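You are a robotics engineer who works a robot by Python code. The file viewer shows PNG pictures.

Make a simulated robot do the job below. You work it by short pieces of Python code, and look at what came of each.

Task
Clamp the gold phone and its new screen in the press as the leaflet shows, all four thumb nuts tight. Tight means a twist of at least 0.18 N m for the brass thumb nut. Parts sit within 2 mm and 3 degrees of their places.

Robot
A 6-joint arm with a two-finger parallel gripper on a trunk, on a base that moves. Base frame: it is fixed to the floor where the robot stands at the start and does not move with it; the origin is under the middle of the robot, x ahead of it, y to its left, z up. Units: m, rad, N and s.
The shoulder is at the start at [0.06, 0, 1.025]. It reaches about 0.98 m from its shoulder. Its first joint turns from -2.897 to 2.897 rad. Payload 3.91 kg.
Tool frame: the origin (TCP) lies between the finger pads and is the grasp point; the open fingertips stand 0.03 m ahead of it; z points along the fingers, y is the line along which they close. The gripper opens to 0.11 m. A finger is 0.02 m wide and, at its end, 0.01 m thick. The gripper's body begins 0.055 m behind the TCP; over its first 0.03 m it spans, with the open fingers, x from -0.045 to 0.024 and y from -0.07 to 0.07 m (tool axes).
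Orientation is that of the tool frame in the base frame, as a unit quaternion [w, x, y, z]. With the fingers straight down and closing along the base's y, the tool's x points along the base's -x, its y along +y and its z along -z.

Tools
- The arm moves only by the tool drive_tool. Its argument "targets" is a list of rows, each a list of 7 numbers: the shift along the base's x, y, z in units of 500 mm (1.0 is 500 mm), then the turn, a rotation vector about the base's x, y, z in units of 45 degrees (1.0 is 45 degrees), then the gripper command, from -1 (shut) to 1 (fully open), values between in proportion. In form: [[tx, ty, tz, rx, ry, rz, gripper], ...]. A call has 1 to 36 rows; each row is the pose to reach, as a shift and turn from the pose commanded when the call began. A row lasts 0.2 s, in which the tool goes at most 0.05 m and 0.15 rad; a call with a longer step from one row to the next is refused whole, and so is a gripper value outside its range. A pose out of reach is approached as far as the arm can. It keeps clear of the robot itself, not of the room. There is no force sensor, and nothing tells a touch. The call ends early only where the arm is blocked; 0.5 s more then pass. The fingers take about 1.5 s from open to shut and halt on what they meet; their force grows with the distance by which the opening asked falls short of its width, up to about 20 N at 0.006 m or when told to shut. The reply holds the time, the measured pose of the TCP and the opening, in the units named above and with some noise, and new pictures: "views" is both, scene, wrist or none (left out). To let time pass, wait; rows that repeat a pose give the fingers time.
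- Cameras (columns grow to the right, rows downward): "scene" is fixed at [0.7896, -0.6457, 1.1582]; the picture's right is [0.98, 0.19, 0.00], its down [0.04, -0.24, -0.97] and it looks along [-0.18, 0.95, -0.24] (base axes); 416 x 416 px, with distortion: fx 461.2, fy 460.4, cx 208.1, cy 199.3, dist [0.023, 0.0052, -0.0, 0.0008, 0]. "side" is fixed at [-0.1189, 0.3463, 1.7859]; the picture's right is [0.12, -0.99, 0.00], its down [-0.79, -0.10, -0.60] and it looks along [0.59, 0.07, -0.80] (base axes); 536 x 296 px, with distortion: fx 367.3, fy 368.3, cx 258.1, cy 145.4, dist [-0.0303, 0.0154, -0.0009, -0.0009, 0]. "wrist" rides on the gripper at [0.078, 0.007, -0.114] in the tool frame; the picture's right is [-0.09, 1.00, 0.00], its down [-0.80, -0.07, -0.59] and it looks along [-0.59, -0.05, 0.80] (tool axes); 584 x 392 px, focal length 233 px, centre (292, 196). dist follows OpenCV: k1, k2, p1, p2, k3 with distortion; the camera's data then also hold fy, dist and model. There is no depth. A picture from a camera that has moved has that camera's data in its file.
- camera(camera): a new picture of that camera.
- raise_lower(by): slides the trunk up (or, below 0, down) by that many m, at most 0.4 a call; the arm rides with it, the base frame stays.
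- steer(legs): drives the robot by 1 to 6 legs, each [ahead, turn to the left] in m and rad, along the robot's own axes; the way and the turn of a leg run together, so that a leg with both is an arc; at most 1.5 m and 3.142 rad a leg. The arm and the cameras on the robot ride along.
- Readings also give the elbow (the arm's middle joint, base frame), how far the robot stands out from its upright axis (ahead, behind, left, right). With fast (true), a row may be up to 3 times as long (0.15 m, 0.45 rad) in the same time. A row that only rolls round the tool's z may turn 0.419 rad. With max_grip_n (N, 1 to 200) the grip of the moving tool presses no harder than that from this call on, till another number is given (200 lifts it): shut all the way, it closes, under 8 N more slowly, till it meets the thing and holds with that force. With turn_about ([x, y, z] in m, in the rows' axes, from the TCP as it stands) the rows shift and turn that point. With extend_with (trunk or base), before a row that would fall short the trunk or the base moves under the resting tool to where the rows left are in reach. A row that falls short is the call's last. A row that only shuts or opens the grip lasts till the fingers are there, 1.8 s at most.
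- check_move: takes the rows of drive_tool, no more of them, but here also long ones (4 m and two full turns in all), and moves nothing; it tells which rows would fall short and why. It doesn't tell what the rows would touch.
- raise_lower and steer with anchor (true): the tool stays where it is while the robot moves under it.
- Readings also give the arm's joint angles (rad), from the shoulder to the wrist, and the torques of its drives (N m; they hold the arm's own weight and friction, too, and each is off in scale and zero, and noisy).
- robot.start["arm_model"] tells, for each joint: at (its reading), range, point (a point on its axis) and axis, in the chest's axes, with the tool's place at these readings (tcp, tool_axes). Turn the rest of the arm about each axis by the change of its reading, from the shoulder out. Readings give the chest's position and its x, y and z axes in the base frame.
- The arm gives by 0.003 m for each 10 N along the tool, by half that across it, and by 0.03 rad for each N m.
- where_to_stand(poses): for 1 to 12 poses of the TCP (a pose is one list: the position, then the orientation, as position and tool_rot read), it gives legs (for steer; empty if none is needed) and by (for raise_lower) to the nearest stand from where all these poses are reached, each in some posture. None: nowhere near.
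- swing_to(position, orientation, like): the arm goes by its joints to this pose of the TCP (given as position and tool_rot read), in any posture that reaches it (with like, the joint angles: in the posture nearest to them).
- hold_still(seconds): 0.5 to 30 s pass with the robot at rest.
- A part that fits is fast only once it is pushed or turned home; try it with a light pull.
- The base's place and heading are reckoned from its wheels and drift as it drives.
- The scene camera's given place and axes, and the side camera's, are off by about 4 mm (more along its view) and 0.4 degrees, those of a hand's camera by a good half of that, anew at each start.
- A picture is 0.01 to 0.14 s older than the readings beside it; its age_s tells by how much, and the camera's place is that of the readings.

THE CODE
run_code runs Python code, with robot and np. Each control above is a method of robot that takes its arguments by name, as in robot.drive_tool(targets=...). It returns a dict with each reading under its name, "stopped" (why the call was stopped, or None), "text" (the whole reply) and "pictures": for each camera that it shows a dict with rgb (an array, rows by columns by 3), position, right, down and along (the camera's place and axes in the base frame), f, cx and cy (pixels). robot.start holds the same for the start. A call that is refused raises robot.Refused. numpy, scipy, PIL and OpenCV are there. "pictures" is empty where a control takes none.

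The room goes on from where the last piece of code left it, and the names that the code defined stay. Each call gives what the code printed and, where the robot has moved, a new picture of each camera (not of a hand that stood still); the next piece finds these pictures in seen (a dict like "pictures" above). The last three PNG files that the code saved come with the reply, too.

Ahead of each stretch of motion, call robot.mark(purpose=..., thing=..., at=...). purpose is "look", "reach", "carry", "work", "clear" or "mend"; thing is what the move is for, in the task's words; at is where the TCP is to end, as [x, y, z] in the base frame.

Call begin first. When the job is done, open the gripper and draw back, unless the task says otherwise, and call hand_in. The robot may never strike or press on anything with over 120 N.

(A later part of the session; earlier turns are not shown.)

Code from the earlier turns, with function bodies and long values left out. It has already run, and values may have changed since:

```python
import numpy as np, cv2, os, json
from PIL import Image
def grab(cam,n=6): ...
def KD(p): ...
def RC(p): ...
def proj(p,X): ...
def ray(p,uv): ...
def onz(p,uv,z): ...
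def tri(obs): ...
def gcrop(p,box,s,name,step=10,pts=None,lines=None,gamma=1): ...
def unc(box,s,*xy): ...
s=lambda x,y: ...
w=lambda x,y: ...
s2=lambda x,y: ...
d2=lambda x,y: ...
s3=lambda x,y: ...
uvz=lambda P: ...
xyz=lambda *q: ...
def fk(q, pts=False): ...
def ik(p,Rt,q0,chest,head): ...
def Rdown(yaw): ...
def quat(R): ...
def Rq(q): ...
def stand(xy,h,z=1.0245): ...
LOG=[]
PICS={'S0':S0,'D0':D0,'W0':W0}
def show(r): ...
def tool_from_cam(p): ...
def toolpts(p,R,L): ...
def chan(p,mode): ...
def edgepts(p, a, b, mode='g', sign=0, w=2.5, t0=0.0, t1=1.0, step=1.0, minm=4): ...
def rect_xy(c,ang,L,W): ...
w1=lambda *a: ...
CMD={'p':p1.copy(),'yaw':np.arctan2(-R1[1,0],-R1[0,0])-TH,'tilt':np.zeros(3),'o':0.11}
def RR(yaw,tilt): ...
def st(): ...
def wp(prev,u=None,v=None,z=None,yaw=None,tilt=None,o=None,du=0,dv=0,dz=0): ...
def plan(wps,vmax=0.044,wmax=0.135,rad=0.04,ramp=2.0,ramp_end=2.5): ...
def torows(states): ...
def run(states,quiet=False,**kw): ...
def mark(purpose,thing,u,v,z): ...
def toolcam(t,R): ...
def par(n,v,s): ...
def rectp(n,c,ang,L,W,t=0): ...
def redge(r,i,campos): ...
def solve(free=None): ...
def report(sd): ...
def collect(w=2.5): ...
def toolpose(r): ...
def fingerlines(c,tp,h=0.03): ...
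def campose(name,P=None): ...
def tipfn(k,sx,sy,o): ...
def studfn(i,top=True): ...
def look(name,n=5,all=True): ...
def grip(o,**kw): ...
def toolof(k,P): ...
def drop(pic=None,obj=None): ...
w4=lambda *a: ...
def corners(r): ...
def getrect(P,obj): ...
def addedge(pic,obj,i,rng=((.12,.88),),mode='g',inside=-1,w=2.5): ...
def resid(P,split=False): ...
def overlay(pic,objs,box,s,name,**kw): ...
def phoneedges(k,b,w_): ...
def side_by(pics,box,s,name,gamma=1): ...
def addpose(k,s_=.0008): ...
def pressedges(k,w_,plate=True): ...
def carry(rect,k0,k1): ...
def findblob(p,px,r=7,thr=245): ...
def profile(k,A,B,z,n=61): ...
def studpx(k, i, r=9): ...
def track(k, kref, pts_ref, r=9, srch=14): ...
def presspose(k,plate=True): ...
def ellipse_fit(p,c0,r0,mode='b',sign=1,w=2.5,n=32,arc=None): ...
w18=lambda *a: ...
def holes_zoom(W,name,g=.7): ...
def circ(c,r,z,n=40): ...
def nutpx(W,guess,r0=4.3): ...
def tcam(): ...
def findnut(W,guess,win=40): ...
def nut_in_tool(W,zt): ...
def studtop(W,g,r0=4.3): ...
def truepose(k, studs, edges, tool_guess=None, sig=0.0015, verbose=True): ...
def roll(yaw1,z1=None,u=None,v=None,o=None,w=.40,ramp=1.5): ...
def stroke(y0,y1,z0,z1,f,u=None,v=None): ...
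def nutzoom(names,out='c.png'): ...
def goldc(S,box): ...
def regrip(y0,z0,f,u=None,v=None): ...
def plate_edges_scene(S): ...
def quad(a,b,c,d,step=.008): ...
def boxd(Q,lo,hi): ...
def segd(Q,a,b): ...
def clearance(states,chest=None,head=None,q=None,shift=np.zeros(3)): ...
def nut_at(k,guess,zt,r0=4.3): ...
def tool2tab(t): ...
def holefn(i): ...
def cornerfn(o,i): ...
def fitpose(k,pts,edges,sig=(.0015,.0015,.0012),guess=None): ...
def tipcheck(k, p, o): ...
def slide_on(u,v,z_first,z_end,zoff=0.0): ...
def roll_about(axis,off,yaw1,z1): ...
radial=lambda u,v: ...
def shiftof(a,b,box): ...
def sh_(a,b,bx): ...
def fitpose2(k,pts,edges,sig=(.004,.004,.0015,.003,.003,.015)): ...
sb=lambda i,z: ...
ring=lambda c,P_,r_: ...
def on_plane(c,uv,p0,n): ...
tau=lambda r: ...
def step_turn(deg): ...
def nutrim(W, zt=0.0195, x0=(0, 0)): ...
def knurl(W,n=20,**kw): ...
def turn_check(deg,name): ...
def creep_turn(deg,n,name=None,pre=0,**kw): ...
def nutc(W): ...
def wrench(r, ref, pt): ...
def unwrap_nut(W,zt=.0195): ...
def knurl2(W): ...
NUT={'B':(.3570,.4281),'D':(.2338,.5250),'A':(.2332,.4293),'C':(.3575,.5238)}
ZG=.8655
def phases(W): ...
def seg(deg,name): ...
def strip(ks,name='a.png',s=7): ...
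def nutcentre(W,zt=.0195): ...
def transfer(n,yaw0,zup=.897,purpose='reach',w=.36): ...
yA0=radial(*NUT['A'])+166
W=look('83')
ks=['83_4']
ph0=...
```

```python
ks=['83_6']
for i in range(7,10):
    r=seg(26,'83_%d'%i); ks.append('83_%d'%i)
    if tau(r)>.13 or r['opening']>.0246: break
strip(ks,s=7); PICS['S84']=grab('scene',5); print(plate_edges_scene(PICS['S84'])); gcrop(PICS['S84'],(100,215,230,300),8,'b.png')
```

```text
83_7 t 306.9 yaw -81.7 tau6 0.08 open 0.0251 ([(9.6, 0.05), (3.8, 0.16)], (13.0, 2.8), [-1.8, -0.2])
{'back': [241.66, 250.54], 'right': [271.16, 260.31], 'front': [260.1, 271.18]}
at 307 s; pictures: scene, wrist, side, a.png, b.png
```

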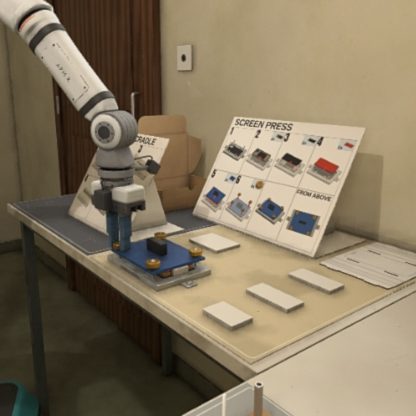

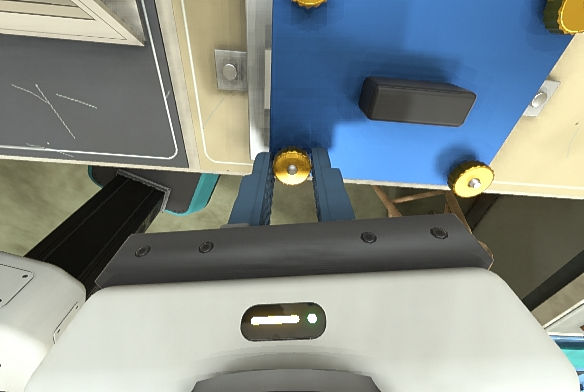

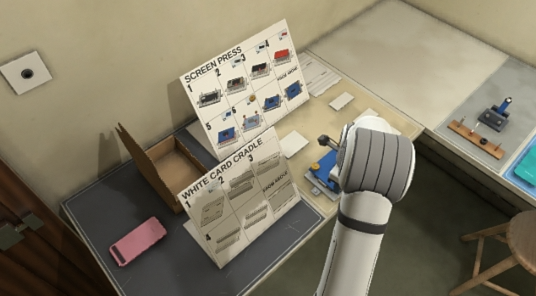

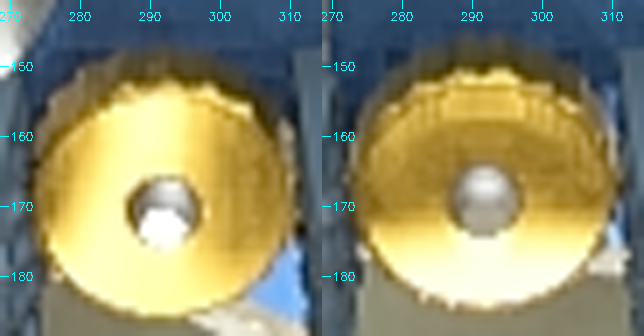

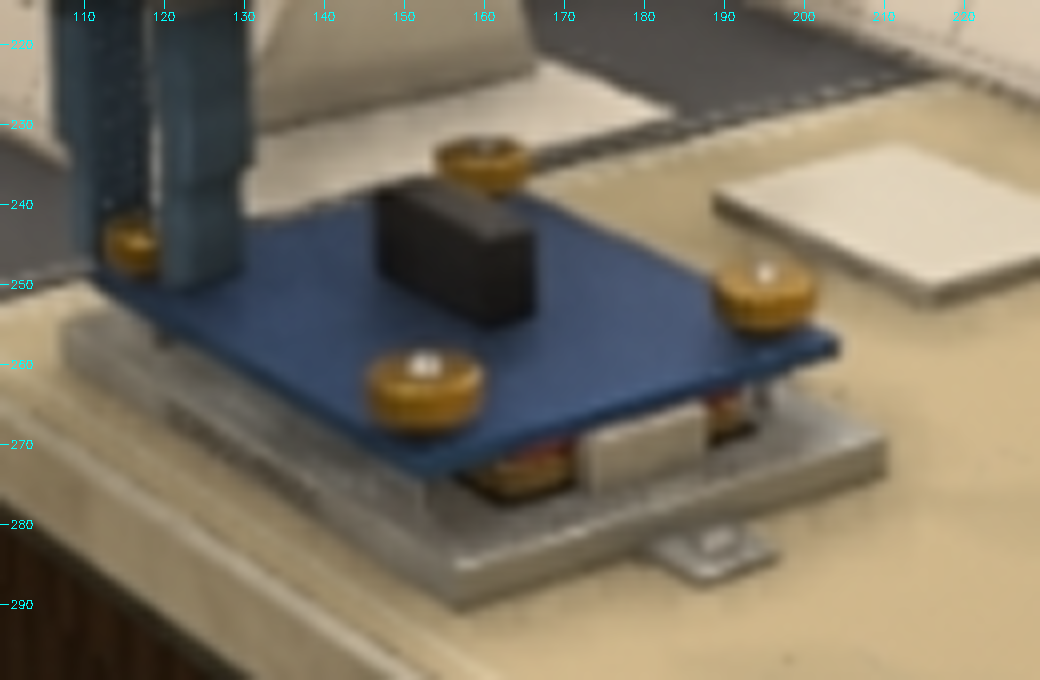

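```python
ks=['83_7']
for i in range(1,6):
    r=seg(8,'85_%d'%i); ks.append('85_%d'%i); print('   ',r['joint torques'])
side_by([PICS['W'+k] for k in ks],(270,143,314,160),12,'a.png',gamma=.7)
```

```text
85_1 t 307.5 yaw -89.7 tau6 0.09 open 0.0254 ([(4.2, 0.07), (16.2, 0.05)], (14.4, 4.5), [-2.2, -0.2])
    [0.36, -30.62, 0.2, -9.55, 0.09, -0.14, 0.09]
85_2 t 308.5 yaw -97.7 tau6 0.02 open 0.0245 ([(5.1, 0.05), (15.5, 0.13)], (15.9, 4.1), [-2.1, -0.2])
    [0.54, -28.66, 0.2, -8.29, 0.05, 0.13, 0.02]
85_3 t 309.3 yaw -105.7 tau6 0.12 open 0.0249 ([(5.6, 0.05), (6.6, 0.22)], (7.4, 2.3), [-0.9, -0.2])
    [0.2, -29.01, 0.14, -10.25, 0.17, -0.61, 0.12]
85_4 t 309.8 yaw -113.7 tau6 0.09 open 0.0249 ([(0.0, 0.07), (16.4, 0.17)], (15.8, 5.8), [-1.8, -0.2])
    [0.42, -28.14, 0.15, -8.49, 0.06, -0.06, 0.09]
85_5 t 310.3 yaw -121.7 tau6 0.07 open 0.0247 ([(10.9, 0.15), (8.9, 0.17)], (7.2, 11.7), [-1.4, -0.2])
    [1.36, -28.73, 0.2, -9.49, -0.07, -0.33, 0.07]
at 310 s; pictures: scene, wrist, side, a.png
```

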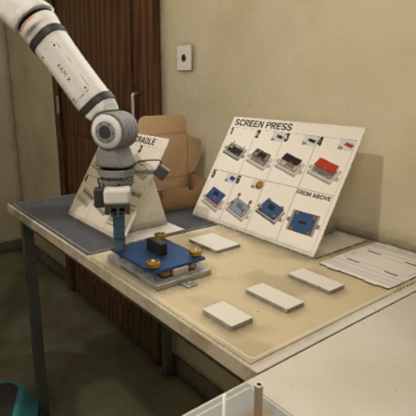

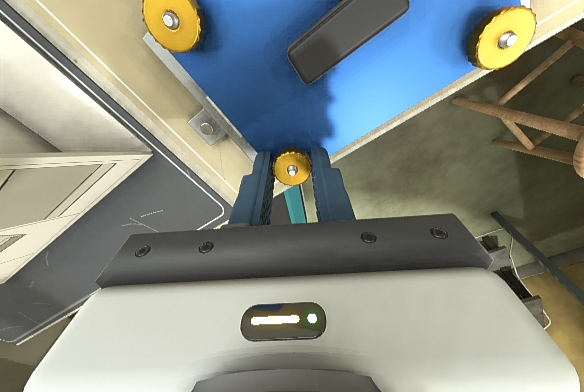

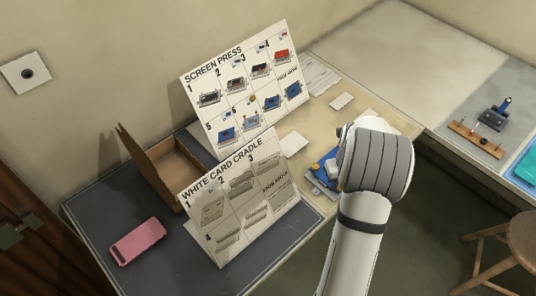

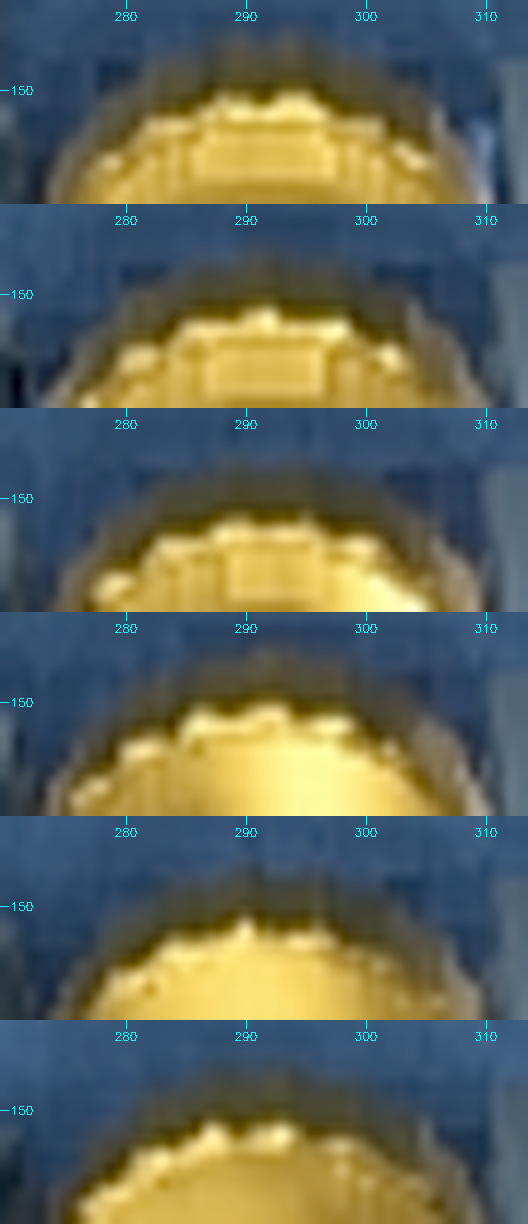

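```python
def transfer(n,yaw0,zup=.899,purpose='reach',way=125):
    u,v=NUT[n]; a=st(); y=np.degrees(a[3]); first=wp(a,o=.037); f=.2; y1=y+np.clip(yaw0-y,-way,way)
    if abs(yaw0-y1)<30: y1=yaw0
    keep=dict(CMD); CMD.update(o=.037)
    S_=plan([dict(z=zup,yaw=y+(y1-y)*f),dict(u=u,v=v,yaw=y+(y1-y)*(1-f)),dict(z=ZG,yaw=y1)],rad=.012,wmax=.147,vmax=.04,ramp=1.2,ramp_end=2)
    if abs(y1-yaw0)>.01: CMD.update(p=xyz(u,v,ZG),yaw=np.radians(y1)); S_+=roll(yaw0)
    CMD.update(keep); S_=[first]+S_+[wp(S_[-1],o=0.0)]
    mark(purpose,'thumb nut',u,v,ZG); clearance(S_); print(len(S_),'rows'); return run(S_)
yC0=radial(*NUT['C'])+166
r=transfer('C',yC0); W=look('86'); print(phases(W)); print(plate_edges_scene(PICS['S86']))
mark('work','thumb nut',*NUT['C'],ZG)
seg(143,'86_1'); ks=['86','86_1']; flat=LOG[-1]['opening']<.0246
for i in range(2,9):
    r=seg(27,'86_%d'%i); ks.append('86_%d'%i)
    if flat and r['opening']>.0246: break
    flat=flat or r['opening']<.0246
strip(ks[-6:],s=5); PICS['S87']=grab('scene',5); print(plate_edges_scene(PICS['S87'])); gcrop(PICS['S87'],(100,215,230,300),8,'b.png')
```

```text
handle/fingers 10mm@6  handle/body 62mm@23  handle/motor 70mm@28  cradle/body 75mm@0  cradle/fingers 82mm@0  handle/flange 88mm@0
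  q min [ 0.5499  0.5524  0.      1.2104  0.      0.6781 -2.8957  0.    ] 
  q max [0.5695 0.919  0.     1.8673 0.     1.0471 2.6898 0.    ]
30 rows
t 317.4 pos [0.6105, 0.1662, 0.8666] uvz [0.3572 0.5222 0.8666] open 0.0249 stopped None
  yaw(table) 199.42 z-axis(uv) [ 0.0003 -0.0045] q [0.552, 0.916, 0.0, 1.222, -0.005, 1.002, -2.896] tau [1.61, -37.85, 0.26, -10.29, -0.14, -0.04, 0.03]
  cmd [0.3575 0.5238 0.8655] 199.44
cam-tool - reported mm [0.  0.5 0.7] rot mrad [ 0.5 -3.2  3.7] reported - cmd mm [-0.3 -1.6  1.1]
([(13.7, 0.08), (16.2, 0.07)], (13.1, 6.2), [-1.4, -0.2])
{'back': [241.62, 250.82], 'right': [271.14, 260.34], 'front': [260.01, 271.24]}
86_1 t 319.4 yaw 56.4 tau6 0.04 open 0.0244 ([(8.5, 0.14), (5.1, 0.16)], (5.9, 3.7), [-1.5, -0.2])
86_2 t 320.2 yaw 29.4 tau6 0.17 open 0.0247 ([(5.0, 0.23), (8.3, 0.08)], (5.3, 12.8), [-0.8, -0.2])
{'back': [241.62, 250.74], 'right': [271.06, 260.36], 'front': [260.13, 271.28]}
at 320 s; pictures: scene, wrist, side, a.png, b.png
```

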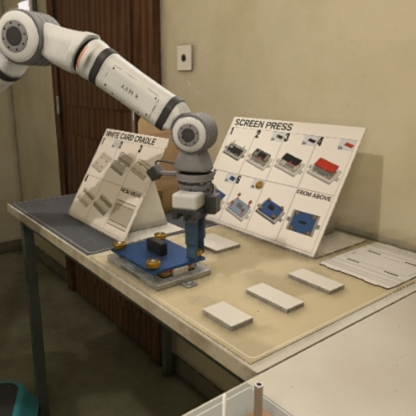

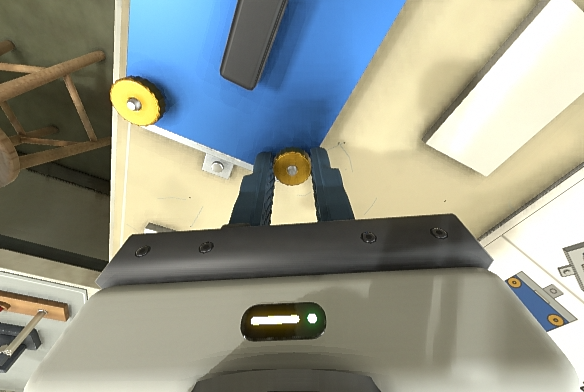

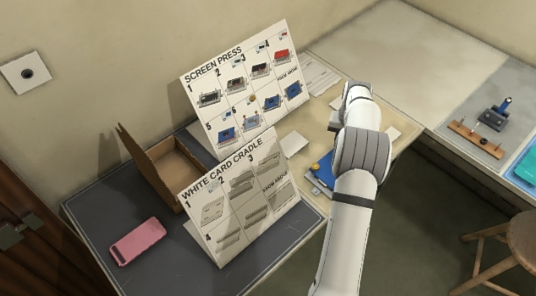

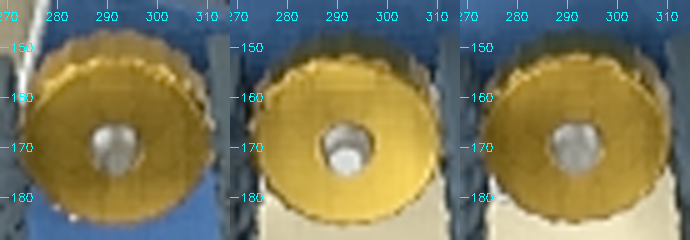

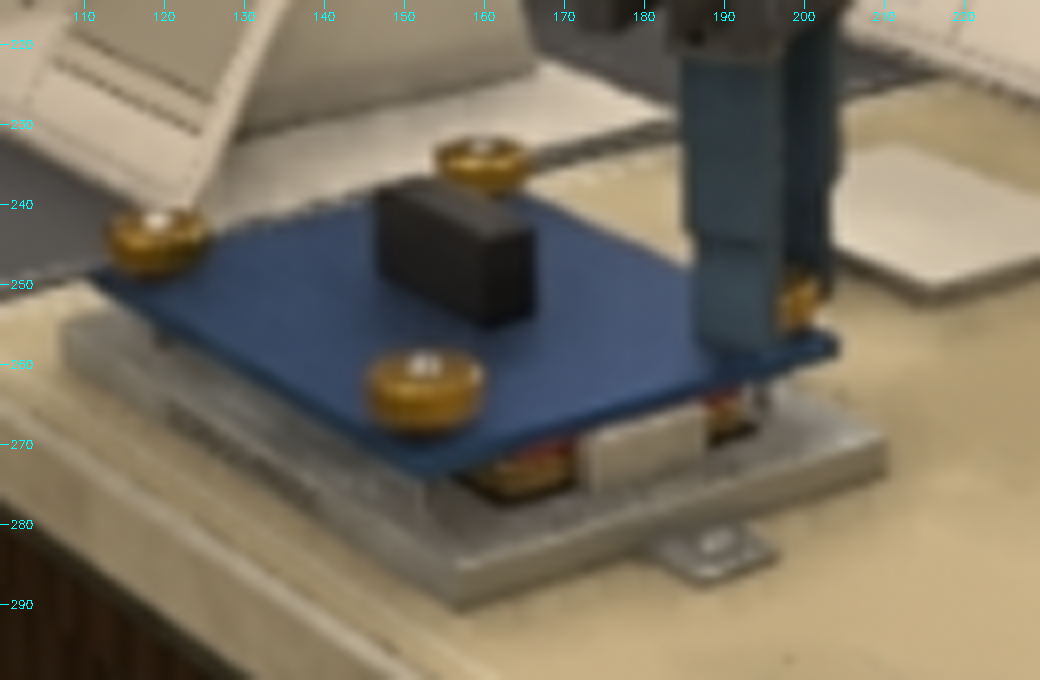

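```python
ks=['86_2']
for i in range(1,4):
    r=seg(12,'87_%d'%i); ks.append('87_%d'%i)
strip(ks,s=8)
```

```text
87_1 t 320.8 yaw 17.4 tau6 0.2 open 0.0247 ([(3.2, 0.17), (6.5, 0.05)], (3.8, 14.2), [-1.1, -0.2])
87_2 t 321.4 yaw 5.4 tau6 0.12 open 0.0253 ([(9.4, 0.21), (8.2, 0.1)], (10.8, 7.3), [-0.8, -0.2])
87_3 t 322.1 yaw -6.6 tau6 0.1 open 0.0247 ([(14.3, 0.18), (16.1, 0.04)], (16.7, 11.5), [-1.2, -0.2])
at 322 s; pictures: scene, wrist, side, a.png
```

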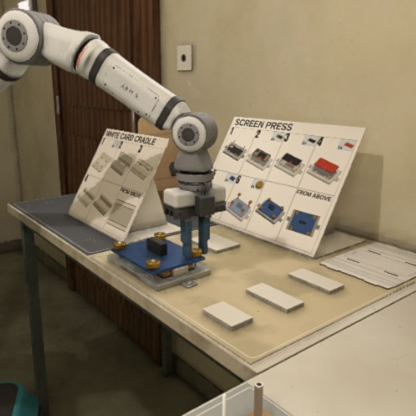

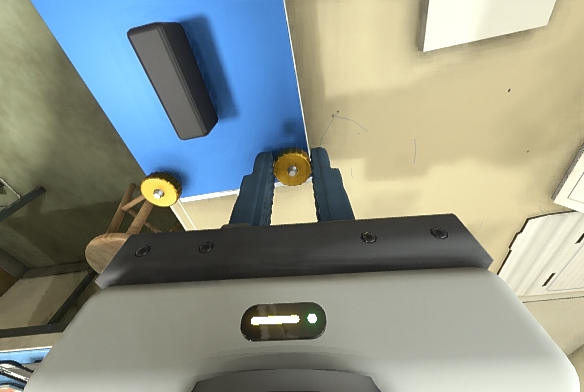

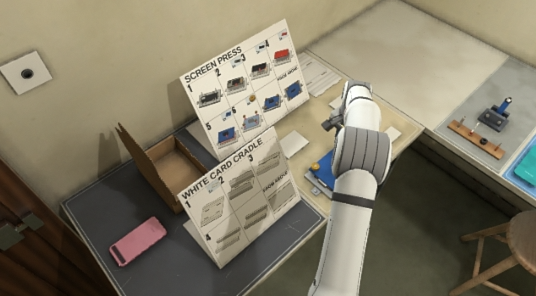

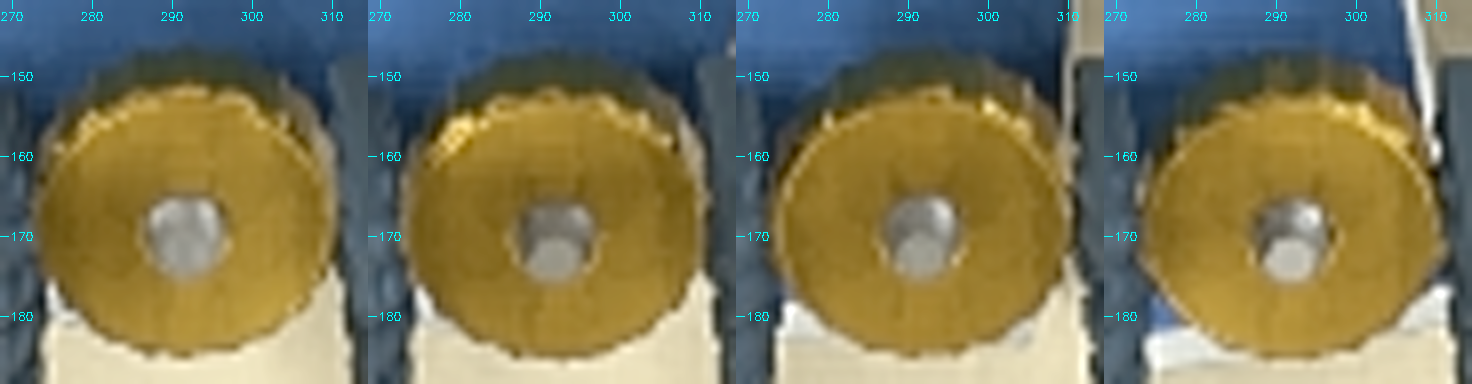

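```python
def ph_est(W):
    (f,n_),h,c0=phases(W); z=f[1]**2*np.exp(1j*f[0]*np.pi/9)+.5*n_[1]**2*np.exp(1j*n_[0]*np.pi/9)+.3*(h[1]/100)**2*np.exp(1j*h[0]*np.pi/9); return np.angle(z)*9/np.pi%18
def tighten(n,name,step=12,nmax=9):
    mark('work','thumb nut',*NUT[n],ZG); PICS['W'+name]=grab('wrist',6); p0=ph_est(PICS['W'+name]); print(name,'open',LOG[-1]['opening'],phases(PICS['W'+name])); ks=[name]; adv=[]; lag=0
    for i in range(1,nmax+1):
        if radial(*NUT[n])-np.degrees(CMD['yaw'])+step>167: print('end of range'); break
        k=f'{name}_{i}'; r=seg(step,k); ks.append(k); p1=ph_est(PICS['W'+k]); d=(p1-p0+15)%18-15; p0=p1; adv.append(step+d); print('    lag',round(d,1),'advance',round(step+d,1))
        if len(adv)>=3 and sum(adv[-3:])<9: break   # a whole flat of the rim has passed with the nut still
    print(n,'advance in all',round(sum(adv),1)); side_by([PICS['W'+k] for k in ks],(270,143,314,188),4 if len(ks)>6 else 5,'a.png',gamma=.75) ; return ks
def row_of(ks,name='a.png',s=5):
    ims=[]
    for k in ks:
        gcrop(PICS['W'+k],(270,143,314,188),s,'t.png',gamma=.75); ims.append(np.array(Image.open('t.png')))
    os.remove('t.png'); ims+= [np.zeros_like(ims[0])]*(-len(ims)%5); Image.fromarray(np.vstack([np.hstack(ims[i:i+5]) for i in range(0,len(ims),5)])).save(name)
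r=transfer('B',85); ks=tighten('B','88'); row_of(ks,s=6)
```

```text
handle/fingers 11mm@7  handle/body 62mm@0  handle/motor 72mm@13  handle/flange 88mm@0  handle/camera 120mm@0  cradle/camera 124mm@1
  q min [ 0.5497  0.7664  0.      1.2121  0.      0.8856 -1.0257  0.    ] 
  q max [0.6772 0.9183 0.     1.4519 0.     1.0505 0.6999 0.    ]
15 rows
t 326.2 pos [0.5487, 0.0949, 0.866] uvz [0.3563 0.4279 0.866 ] open 0.0248 stopped None
  yaw(table) 85.32 z-axis(uv) [-0.0045 -0.0044] q [0.681, 0.805, 0.0, 1.447, -0.002, 0.894, -1.031] tau [0.65, -35.13, 0.11, -10.24, 0.12, 0.08, -0.02]
  cmd [0.357  0.4281 0.8655] 85.0
88 open 0.0248 ([(0.6, 0.08), (0.5, 0.13)], (17.3, 6.5), [-0.4, -0.2])
88_1 t 326.8 yaw 73.0 tau6 0.12 open 0.0249 ([(7.5, 0.05), (8.7, 0.08)], (4.4, 8.3), [-1.0, -0.2])
    lag -11.2 advance 0.8
88_2 t 327.5 yaw 61.0 tau6 0.01 open 0.0245 ([(13.3, 0.14), (12.2, 0.19)], (10.9, 11.6), [-0.9, -0.2])
    lag -12.7 advance -0.7
88_3 t 328.2 yaw 49.0 tau6 0.09 open 0.0251 ([(1.8, 0.1), (1.2, 0.09)], (17.8, 9.9), [-0.8, -0.2])
    lag -11.3 advance 0.7
B advance in all 0.9
at 328 s; pictures: scene, wrist, side, a.png
```

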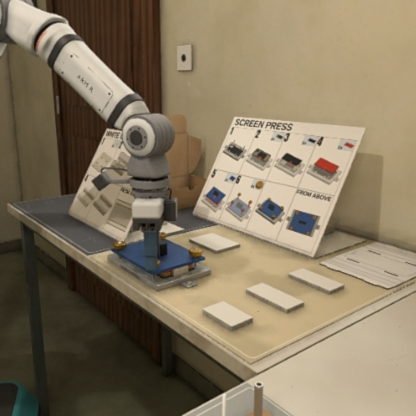

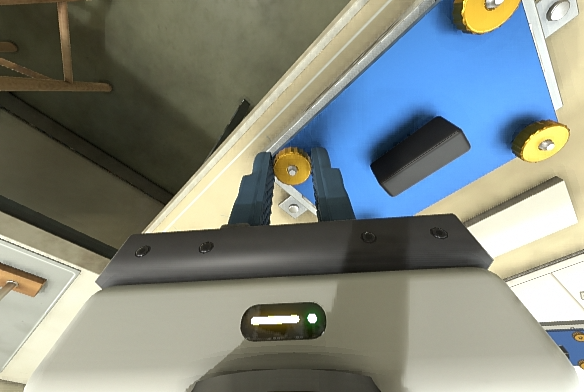

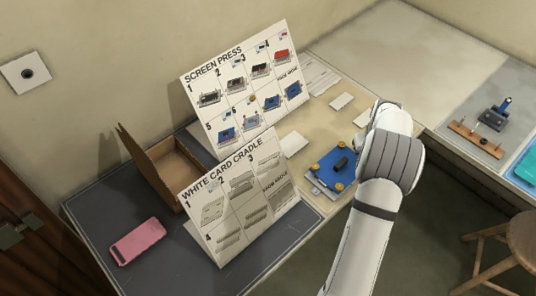

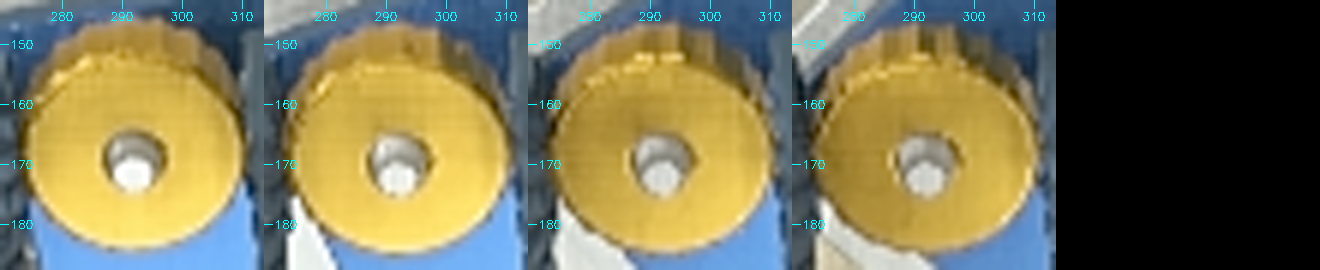

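```python
r=transfer('D',92); ks=tighten('D','89'); row_of(ks,s=6)
```

```text
handle/fingers 10mm@5  cradle/body 25mm@8  cradle/fingers 60mm@8  handle/body 62mm@0  cradle/flange 68mm@8  cradle/motor 72mm@8
  q min [ 0.4286  0.658   0.      1.4469  0.      0.7827 -0.8993  0.    ] 
  q max [ 0.6772  0.8042  0.      1.6572  0.      0.9354 -0.3974  0.    ]
10 rows
t 331.3 pos [0.5176, 0.2466, 0.8657] uvz [0.2343 0.5233 0.8657] open 0.0246 stopped None
  yaw(table) 91.99 z-axis(uv) [ 0.0018 -0.0008] q [0.433, 0.7, 0.0, 1.662, 0.0, 0.78, -0.902] tau [0.65, -32.39, 0.12, -9.36, 0.02, -0.05, 0.01]
  cmd [0.2338 0.525  0.8655] 92.0
89 open 0.0246 ([(16.8, 0.15), (14.7, 0.15)], (15.4, 8.9), [-1.7, -0.2])
89_1 t 331.9 yaw 80.0 tau6 0.1 open 0.0245 ([(15.4, 0.17), (13.7, 0.19)], (14.3, 9.1), [-1.8, -0.2])
    lag -1.3 advance 10.7
89_2 t 332.6 yaw 68.0 tau6 0.16 open 0.0242 ([(12.6, 0.11), (11.4, 0.07)], (10.9, 6.1), [-1.5, -0.2])
    lag -2.4 advance 9.6
89_3 t 333.1 yaw 56.0 tau6 0.2 open 0.0245 ([(8.8, 0.19), (11.4, 0.07)], (9.3, 3.5), [-1.2, -0.2])
    lag -3.3 advance 8.7
89_4 t 333.7 yaw 44.0 tau6 0.08 open 0.0252 ([(14.1, 0.14), (15.0, 0.14)], (12.4, 6.8), [-0.6, -0.2])
    lag -12.6 advance -0.6
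89_5 t 334.3 yaw 32.0 tau6 0.06 open 0.0246 ([(3.1, 0.16), (3.7, 0.15)], (1.7, 7.7), [0.1, -0.2])
    lag -11.1 advance 0.9
D advance in all 29.1
at 334 s; pictures: scene, wrist, side, a.png
```

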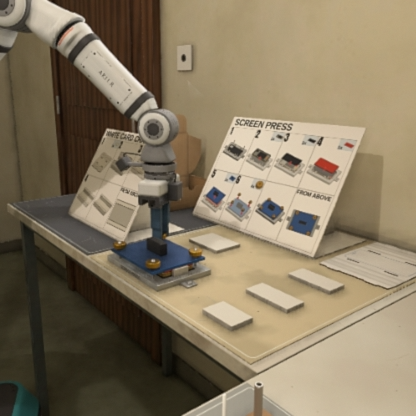

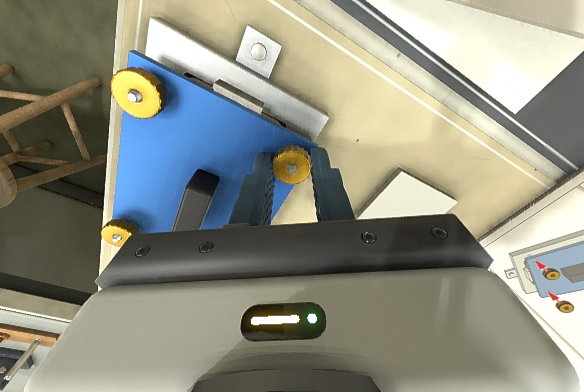

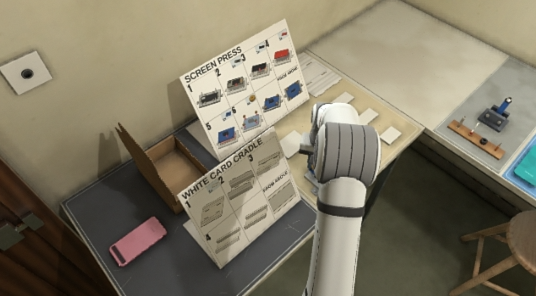

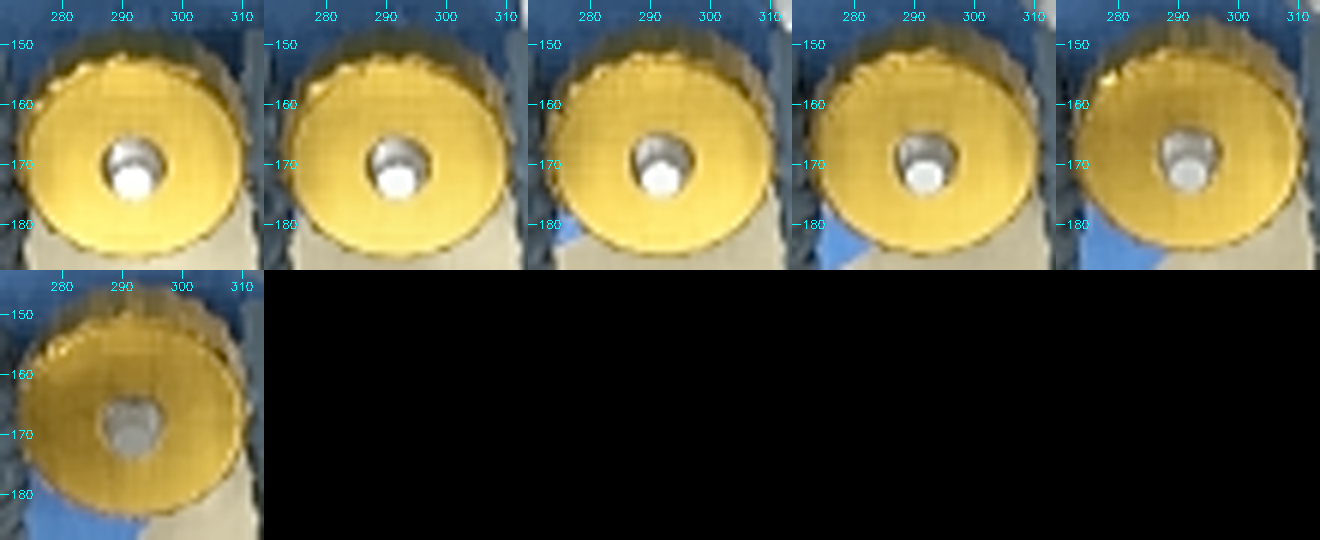

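```python
r=transfer('A',88); ks=tighten('A','90'); row_of(ks,s=6)
```

```text
handle/fingers 10mm@4  cradle/body 32mm@2  cradle/fingers 61mm@3  handle/body 62mm@0  cradle/camera 65mm@0  cradle/flange 68mm@0
  q min [ 0.4287  0.5497  0.      1.6515  0.      0.6778 -0.97    0.    ] 
  q max [0.5691 0.7012 0.     1.8684 0.     0.8368 0.1479 0.    ]
11 rows
t 337.9 pos [0.4541, 0.175, 0.8664] uvz [0.2324 0.4276 0.8664] open 0.025 stopped None
  yaw(table) 87.94 z-axis(uv) [0. 0.] q [0.576, 0.592, 0.0, 1.869, 0.003, 0.682, -0.977] tau [0.04, -27.92, 0.14, -7.37, 0.01, 0.16, 0.0]
  cmd [0.2332 0.4293 0.8655] 88.0
90 open 0.025 ([(2.4, 0.09), (2.2, 0.11)], (0.4, 9.3), [-1.2, -0.2])
90_1 t 338.6 yaw 76.0 tau6 0.23 open 0.0245 ([(8.4, 0.08), (8.0, 0.02)], (7.4, 7.7), [-1.2, -0.2])
    lag -11.9 advance 0.1
90_2 t 339.7 yaw 64.0 tau6 0.1 open 0.0249 ([(15.0, 0.05), (15.0, 0.09)], (11.8, 8.5), [-1.2, -0.2])
    lag -11.9 advance 0.1
90_3 t 340.4 yaw 52.0 tau6 0.09 open 0.0247 ([(3.3, 0.07), (3.9, 0.04)], (17.3, 8.9), [-1.4, -0.2])
    lag -12.0 advance 0.0
A advance in all 0.3
at 340 s; pictures: scene, wrist, side, a.png
```

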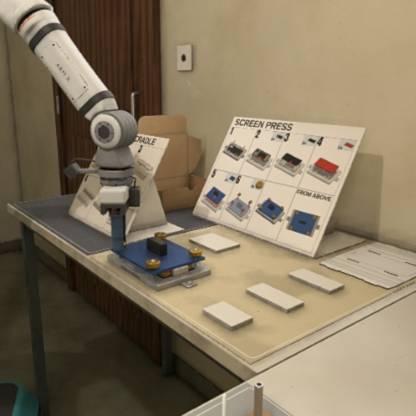

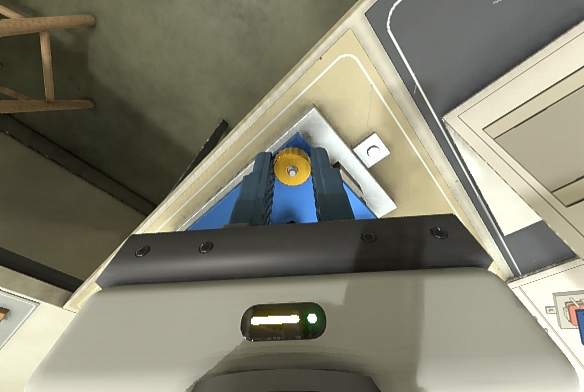

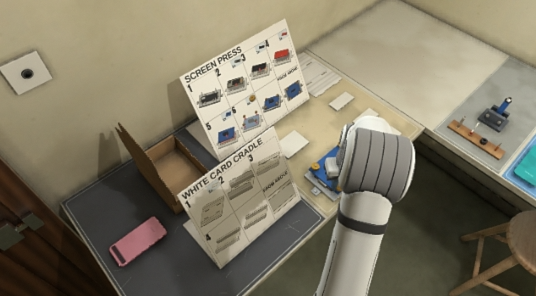

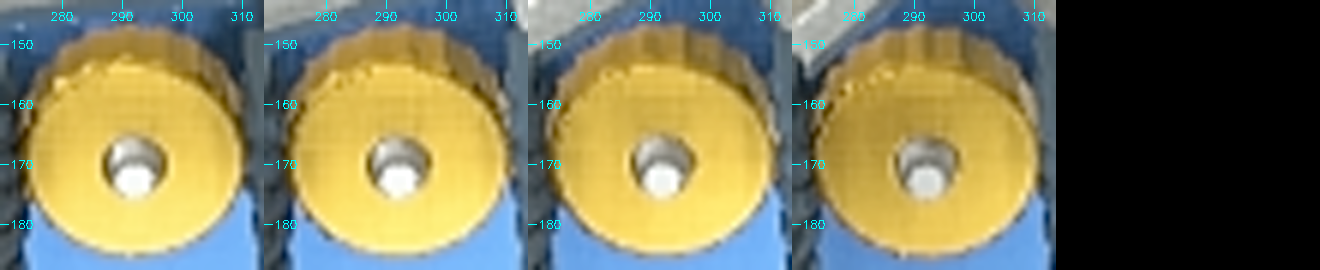

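```python
r=transfer('C',75); ks=tighten('C','91'); row_of(ks,s=6)
```

```text
handle/fingers 10mm@3  handle/body 65mm@7  handle/motor 70mm@0  cradle/body 76mm@0  cradle/fingers 81mm@0  handle/flange 88mm@0
  q min [ 0.5496  0.5674  0.      1.2156  0.      0.6782 -0.7235  0.    ] 
  q max [ 0.5691  0.9192  0.      1.867   0.      1.0333 -0.3416  0.    ]
9 rows
t 343.3 pos [0.6124, 0.1671, 0.8643] uvz [0.3581 0.5242 0.8643] open 0.0248 stopped None
  yaw(table) 75.2 z-axis(uv) [-0.0013  0.0055] q [0.555, 0.92, 0.0, 1.222, 0.009, 1.0, -0.737] tau [2.01, -39.28, 0.15, -11.53, -0.32, -0.2, 0.06]
  cmd [0.3575 0.5238 0.8655] 75.0
91 open 0.0248 ([(6.0, 0.17), (6.6, 0.13)], (3.8, 6.2), [-2.3, -0.2])
91_1 t 343.9 yaw 63.0 tau6 0.05 open 0.0252 ([(14.5, 0.2), (12.9, 0.15)], (12.2, 7.1), [-2.5, -0.2])
    lag -10.0 advance 2.0
91_2 t 344.5 yaw 51.0 tau6 0.14 open 0.0248 ([(17.8, 0.18), (17.2, 0.05)], (17.6, 10.1), [-3.0, -0.2])
    lag -14.3 advance -2.3
91_3 t 345.0 yaw 39.0 tau6 0.21 open 0.0249 ([(13.7, 0.2), (12.7, 0.09)], (13.9, 7.5), [-3.0, -0.2])
    lag -4.1 advance 7.9
C advance in all 7.5
at 345 s; pictures: scene, wrist, side, a.png
```

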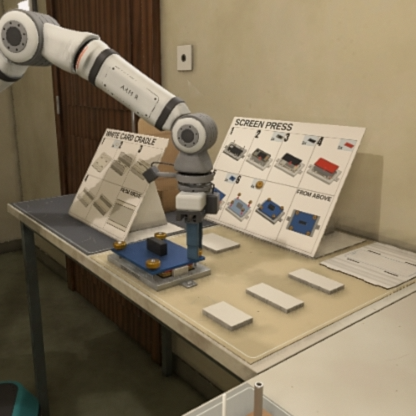

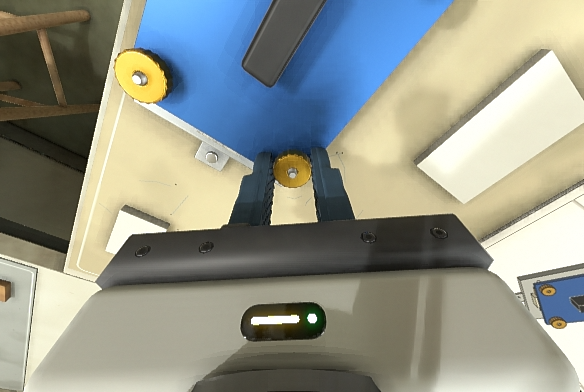

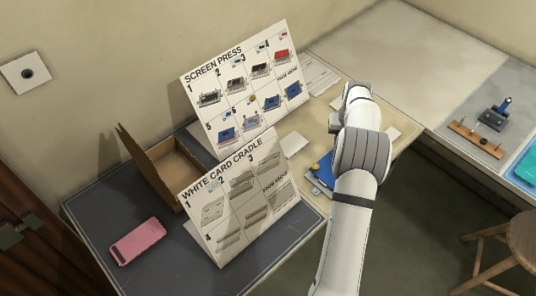

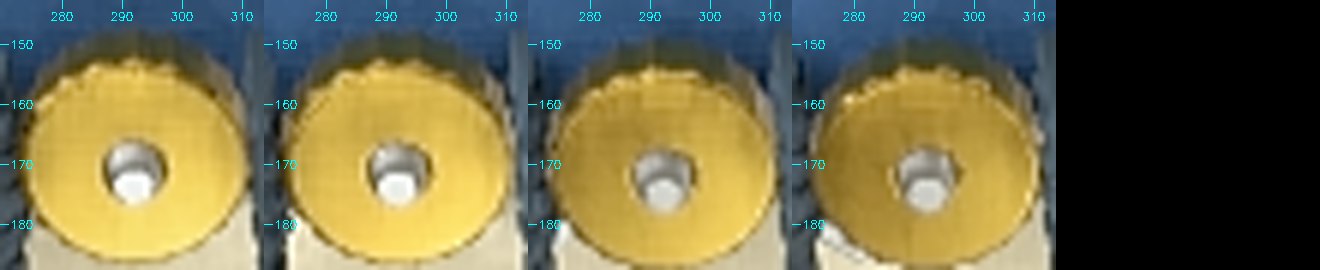

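```python
p0=ph_est(PICS['W91_3']); ks=['91_3']
for i in range(4,8):
    k='91_%d'%i; r=seg(12,k); ks.append(k); p1=ph_est(PICS['W'+k]); d=(p1-p0+15)%18-15; p0=p1; print('    advance',round(12+d,1))
    if 12+d<3: break
row_of(ks,s=6)
```

```text
91_4 t 345.6 yaw 27.0 tau6 0.12 open 0.0252 ([(1.0, 0.13), (17.5, 0.04)], (1.7, 14.3), [-2.1, -0.2])
    advance -0.5
at 346 s; pictures: scene, wrist, side, a.png
```

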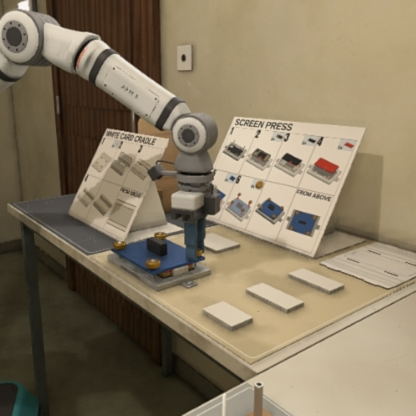

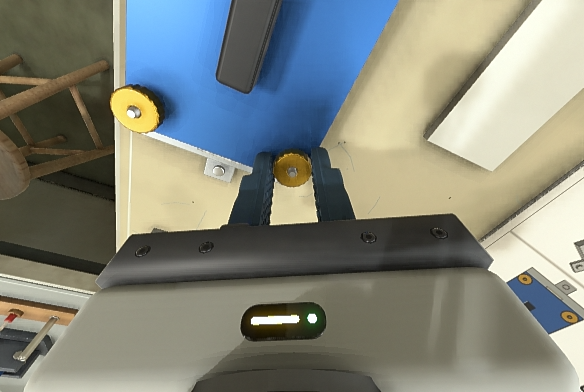

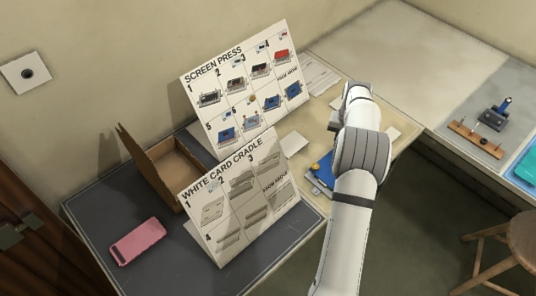

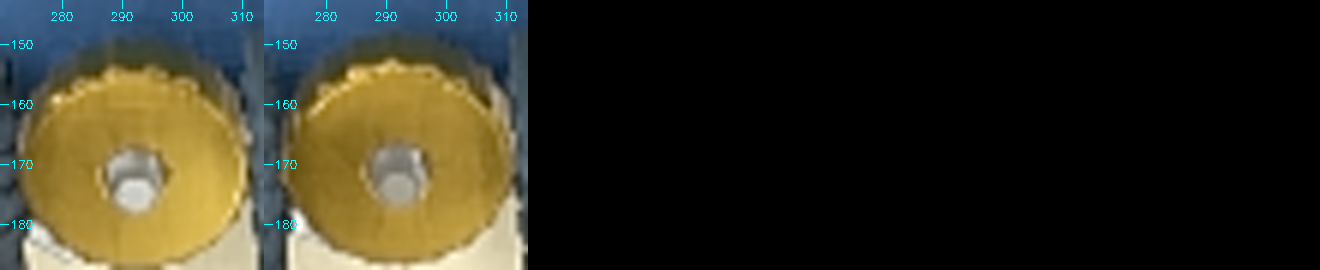

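```python
r=transfer('D',78); ks=tighten('D','92'); row_of(ks,s=6)
```

```text
handle/fingers 13mm@4  cradle/body 29mm@8  cradle/fingers 59mm@7  handle/body 62mm@8  cradle/flange 68mm@8  cradle/motor 77mm@8
  q min [ 0.429   0.6623  0.      1.2171  0.      0.7823 -0.6553  0.    ] 
  q max [0.55   0.9181 0.     1.658  0.     1.0459 0.1138 0.    ]
10 rows
t 349.0 pos [0.5196, 0.2492, 0.8659] uvz [0.2342 0.5265 0.8659] open 0.0251 stopped None
  yaw(table) 78.21 z-axis(uv) [ 0.0017 -0.001 ] q [0.429, 0.702, 0.0, 1.655, 0.0, 0.787, -0.66] tau [-0.04, -31.98, 0.17, -7.49, 0.18, 0.18, 0.02]
  cmd [0.2338 0.525  0.8655] 78.0
92 open 0.0251 ([(12.3, 0.12), (13.8, 0.04)], (10.0, 6.8), [0.8, -0.2])
92_1 t 349.6 yaw 66.0 tau6 0.09 open 0.0244 ([(0.5, 0.09), (1.0, 0.1)], (17.8, 11.1), [-0.1, -0.2])
    lag -11.7 advance 0.3
92_2 t 350.2 yaw 54.0 tau6 0.21 open 0.0244 ([(7.8, 0.15), (6.7, 0.07)], (6.5, 7.9), [0.0, -0.2])
    lag -10.9 advance 1.1
92_3 t 350.8 yaw 42.0 tau6 0.08 open 0.0248 ([(12.4, 0.11), (13.2, 0.12)], (13.4, 7.8), [-1.2, -0.2])
    lag -12.9 advance -0.9
D advance in all 0.6
at 351 s; pictures: scene, wrist, side, a.png
```

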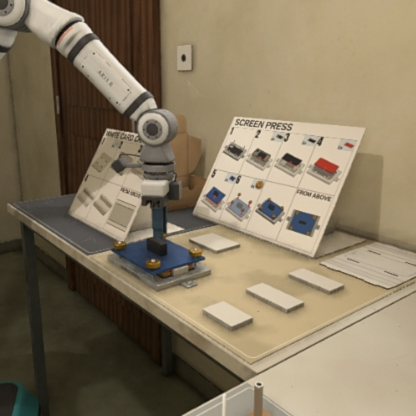

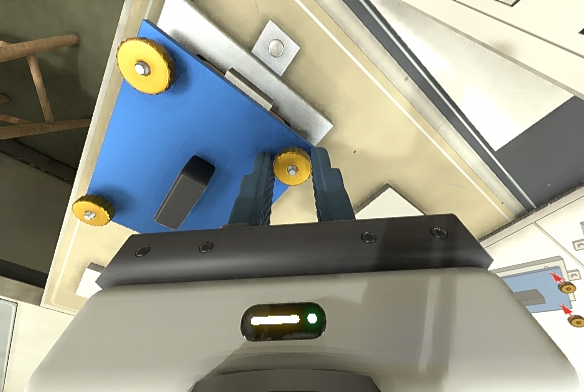

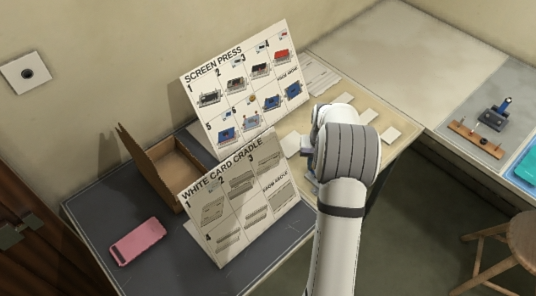

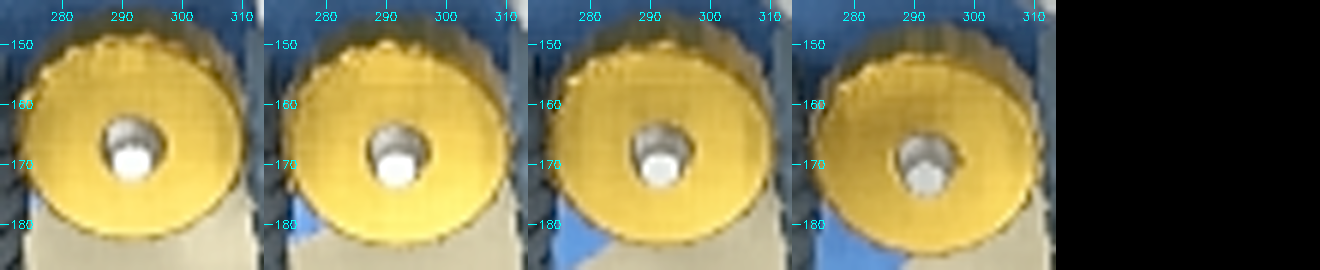

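```python
keep=dict(CMD); CMD['o']=.04
S_=plan([dict(z=.93,o=.05),dict(u=.275,v=.46,z=1.06,o=.11)],rad=.03)
CMD.update(keep); S_=[wp(st(),o=.04)]+S_; clearance(S_)
mark('clear','thumb nut',.275,.46,1.06)
r=run(S_); W=look('93'); print(plate_edges_scene(PICS['S93']))
gcrop(W,(170,10,420,200),4,'a.png',step=50)
gcrop(PICS['S93'],(100,215,230,300),8,'b.png')
side_by([PICS['D45'],PICS['D93']],(0,0,536,296),2,'c.png')
```

```text
handle/fingers 16mm@1  cradle/body 31mm@0  cradle/fingers 60mm@2  handle/body 62mm@0  cradle/flange 68mm@0  cradle/camera 73mm@0
  q min [ 0.4288  0.4594  0.      1.4904  0.      0.7825 -0.1612  0.    ] 
  q max [ 0.5632  0.7014  0.      1.6576  0.      1.1918 -0.0268  0.    ]
t 353.5 pos [0.5083, 0.1727, 1.0592] uvz [0.2752 0.461  1.0592] open 0.1094 stopped None
  yaw(table) 42.12 z-axis(uv) [0.0019 0.007 ] q [0.565, 0.459, 0.0, 1.491, 0.003, 1.189, -0.168] tau [0.01, -27.91, 0.24, -11.46, 0.0, 0.01, 0.06]
  cmd [0.275 0.46  1.06 ] 42.0
cam-tool - reported mm [ 0.9 -0.2  1. ] rot mrad [-1.1  3.   1.6] reported - cmd mm [ 0.2  1.  -0.8]
{'back': [241.76, 250.54], 'right': [271.02, 260.33], 'front': [260.05, 271.16]}
at 354 s; pictures: scene, wrist, side, a.png, b.png, c.png
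```

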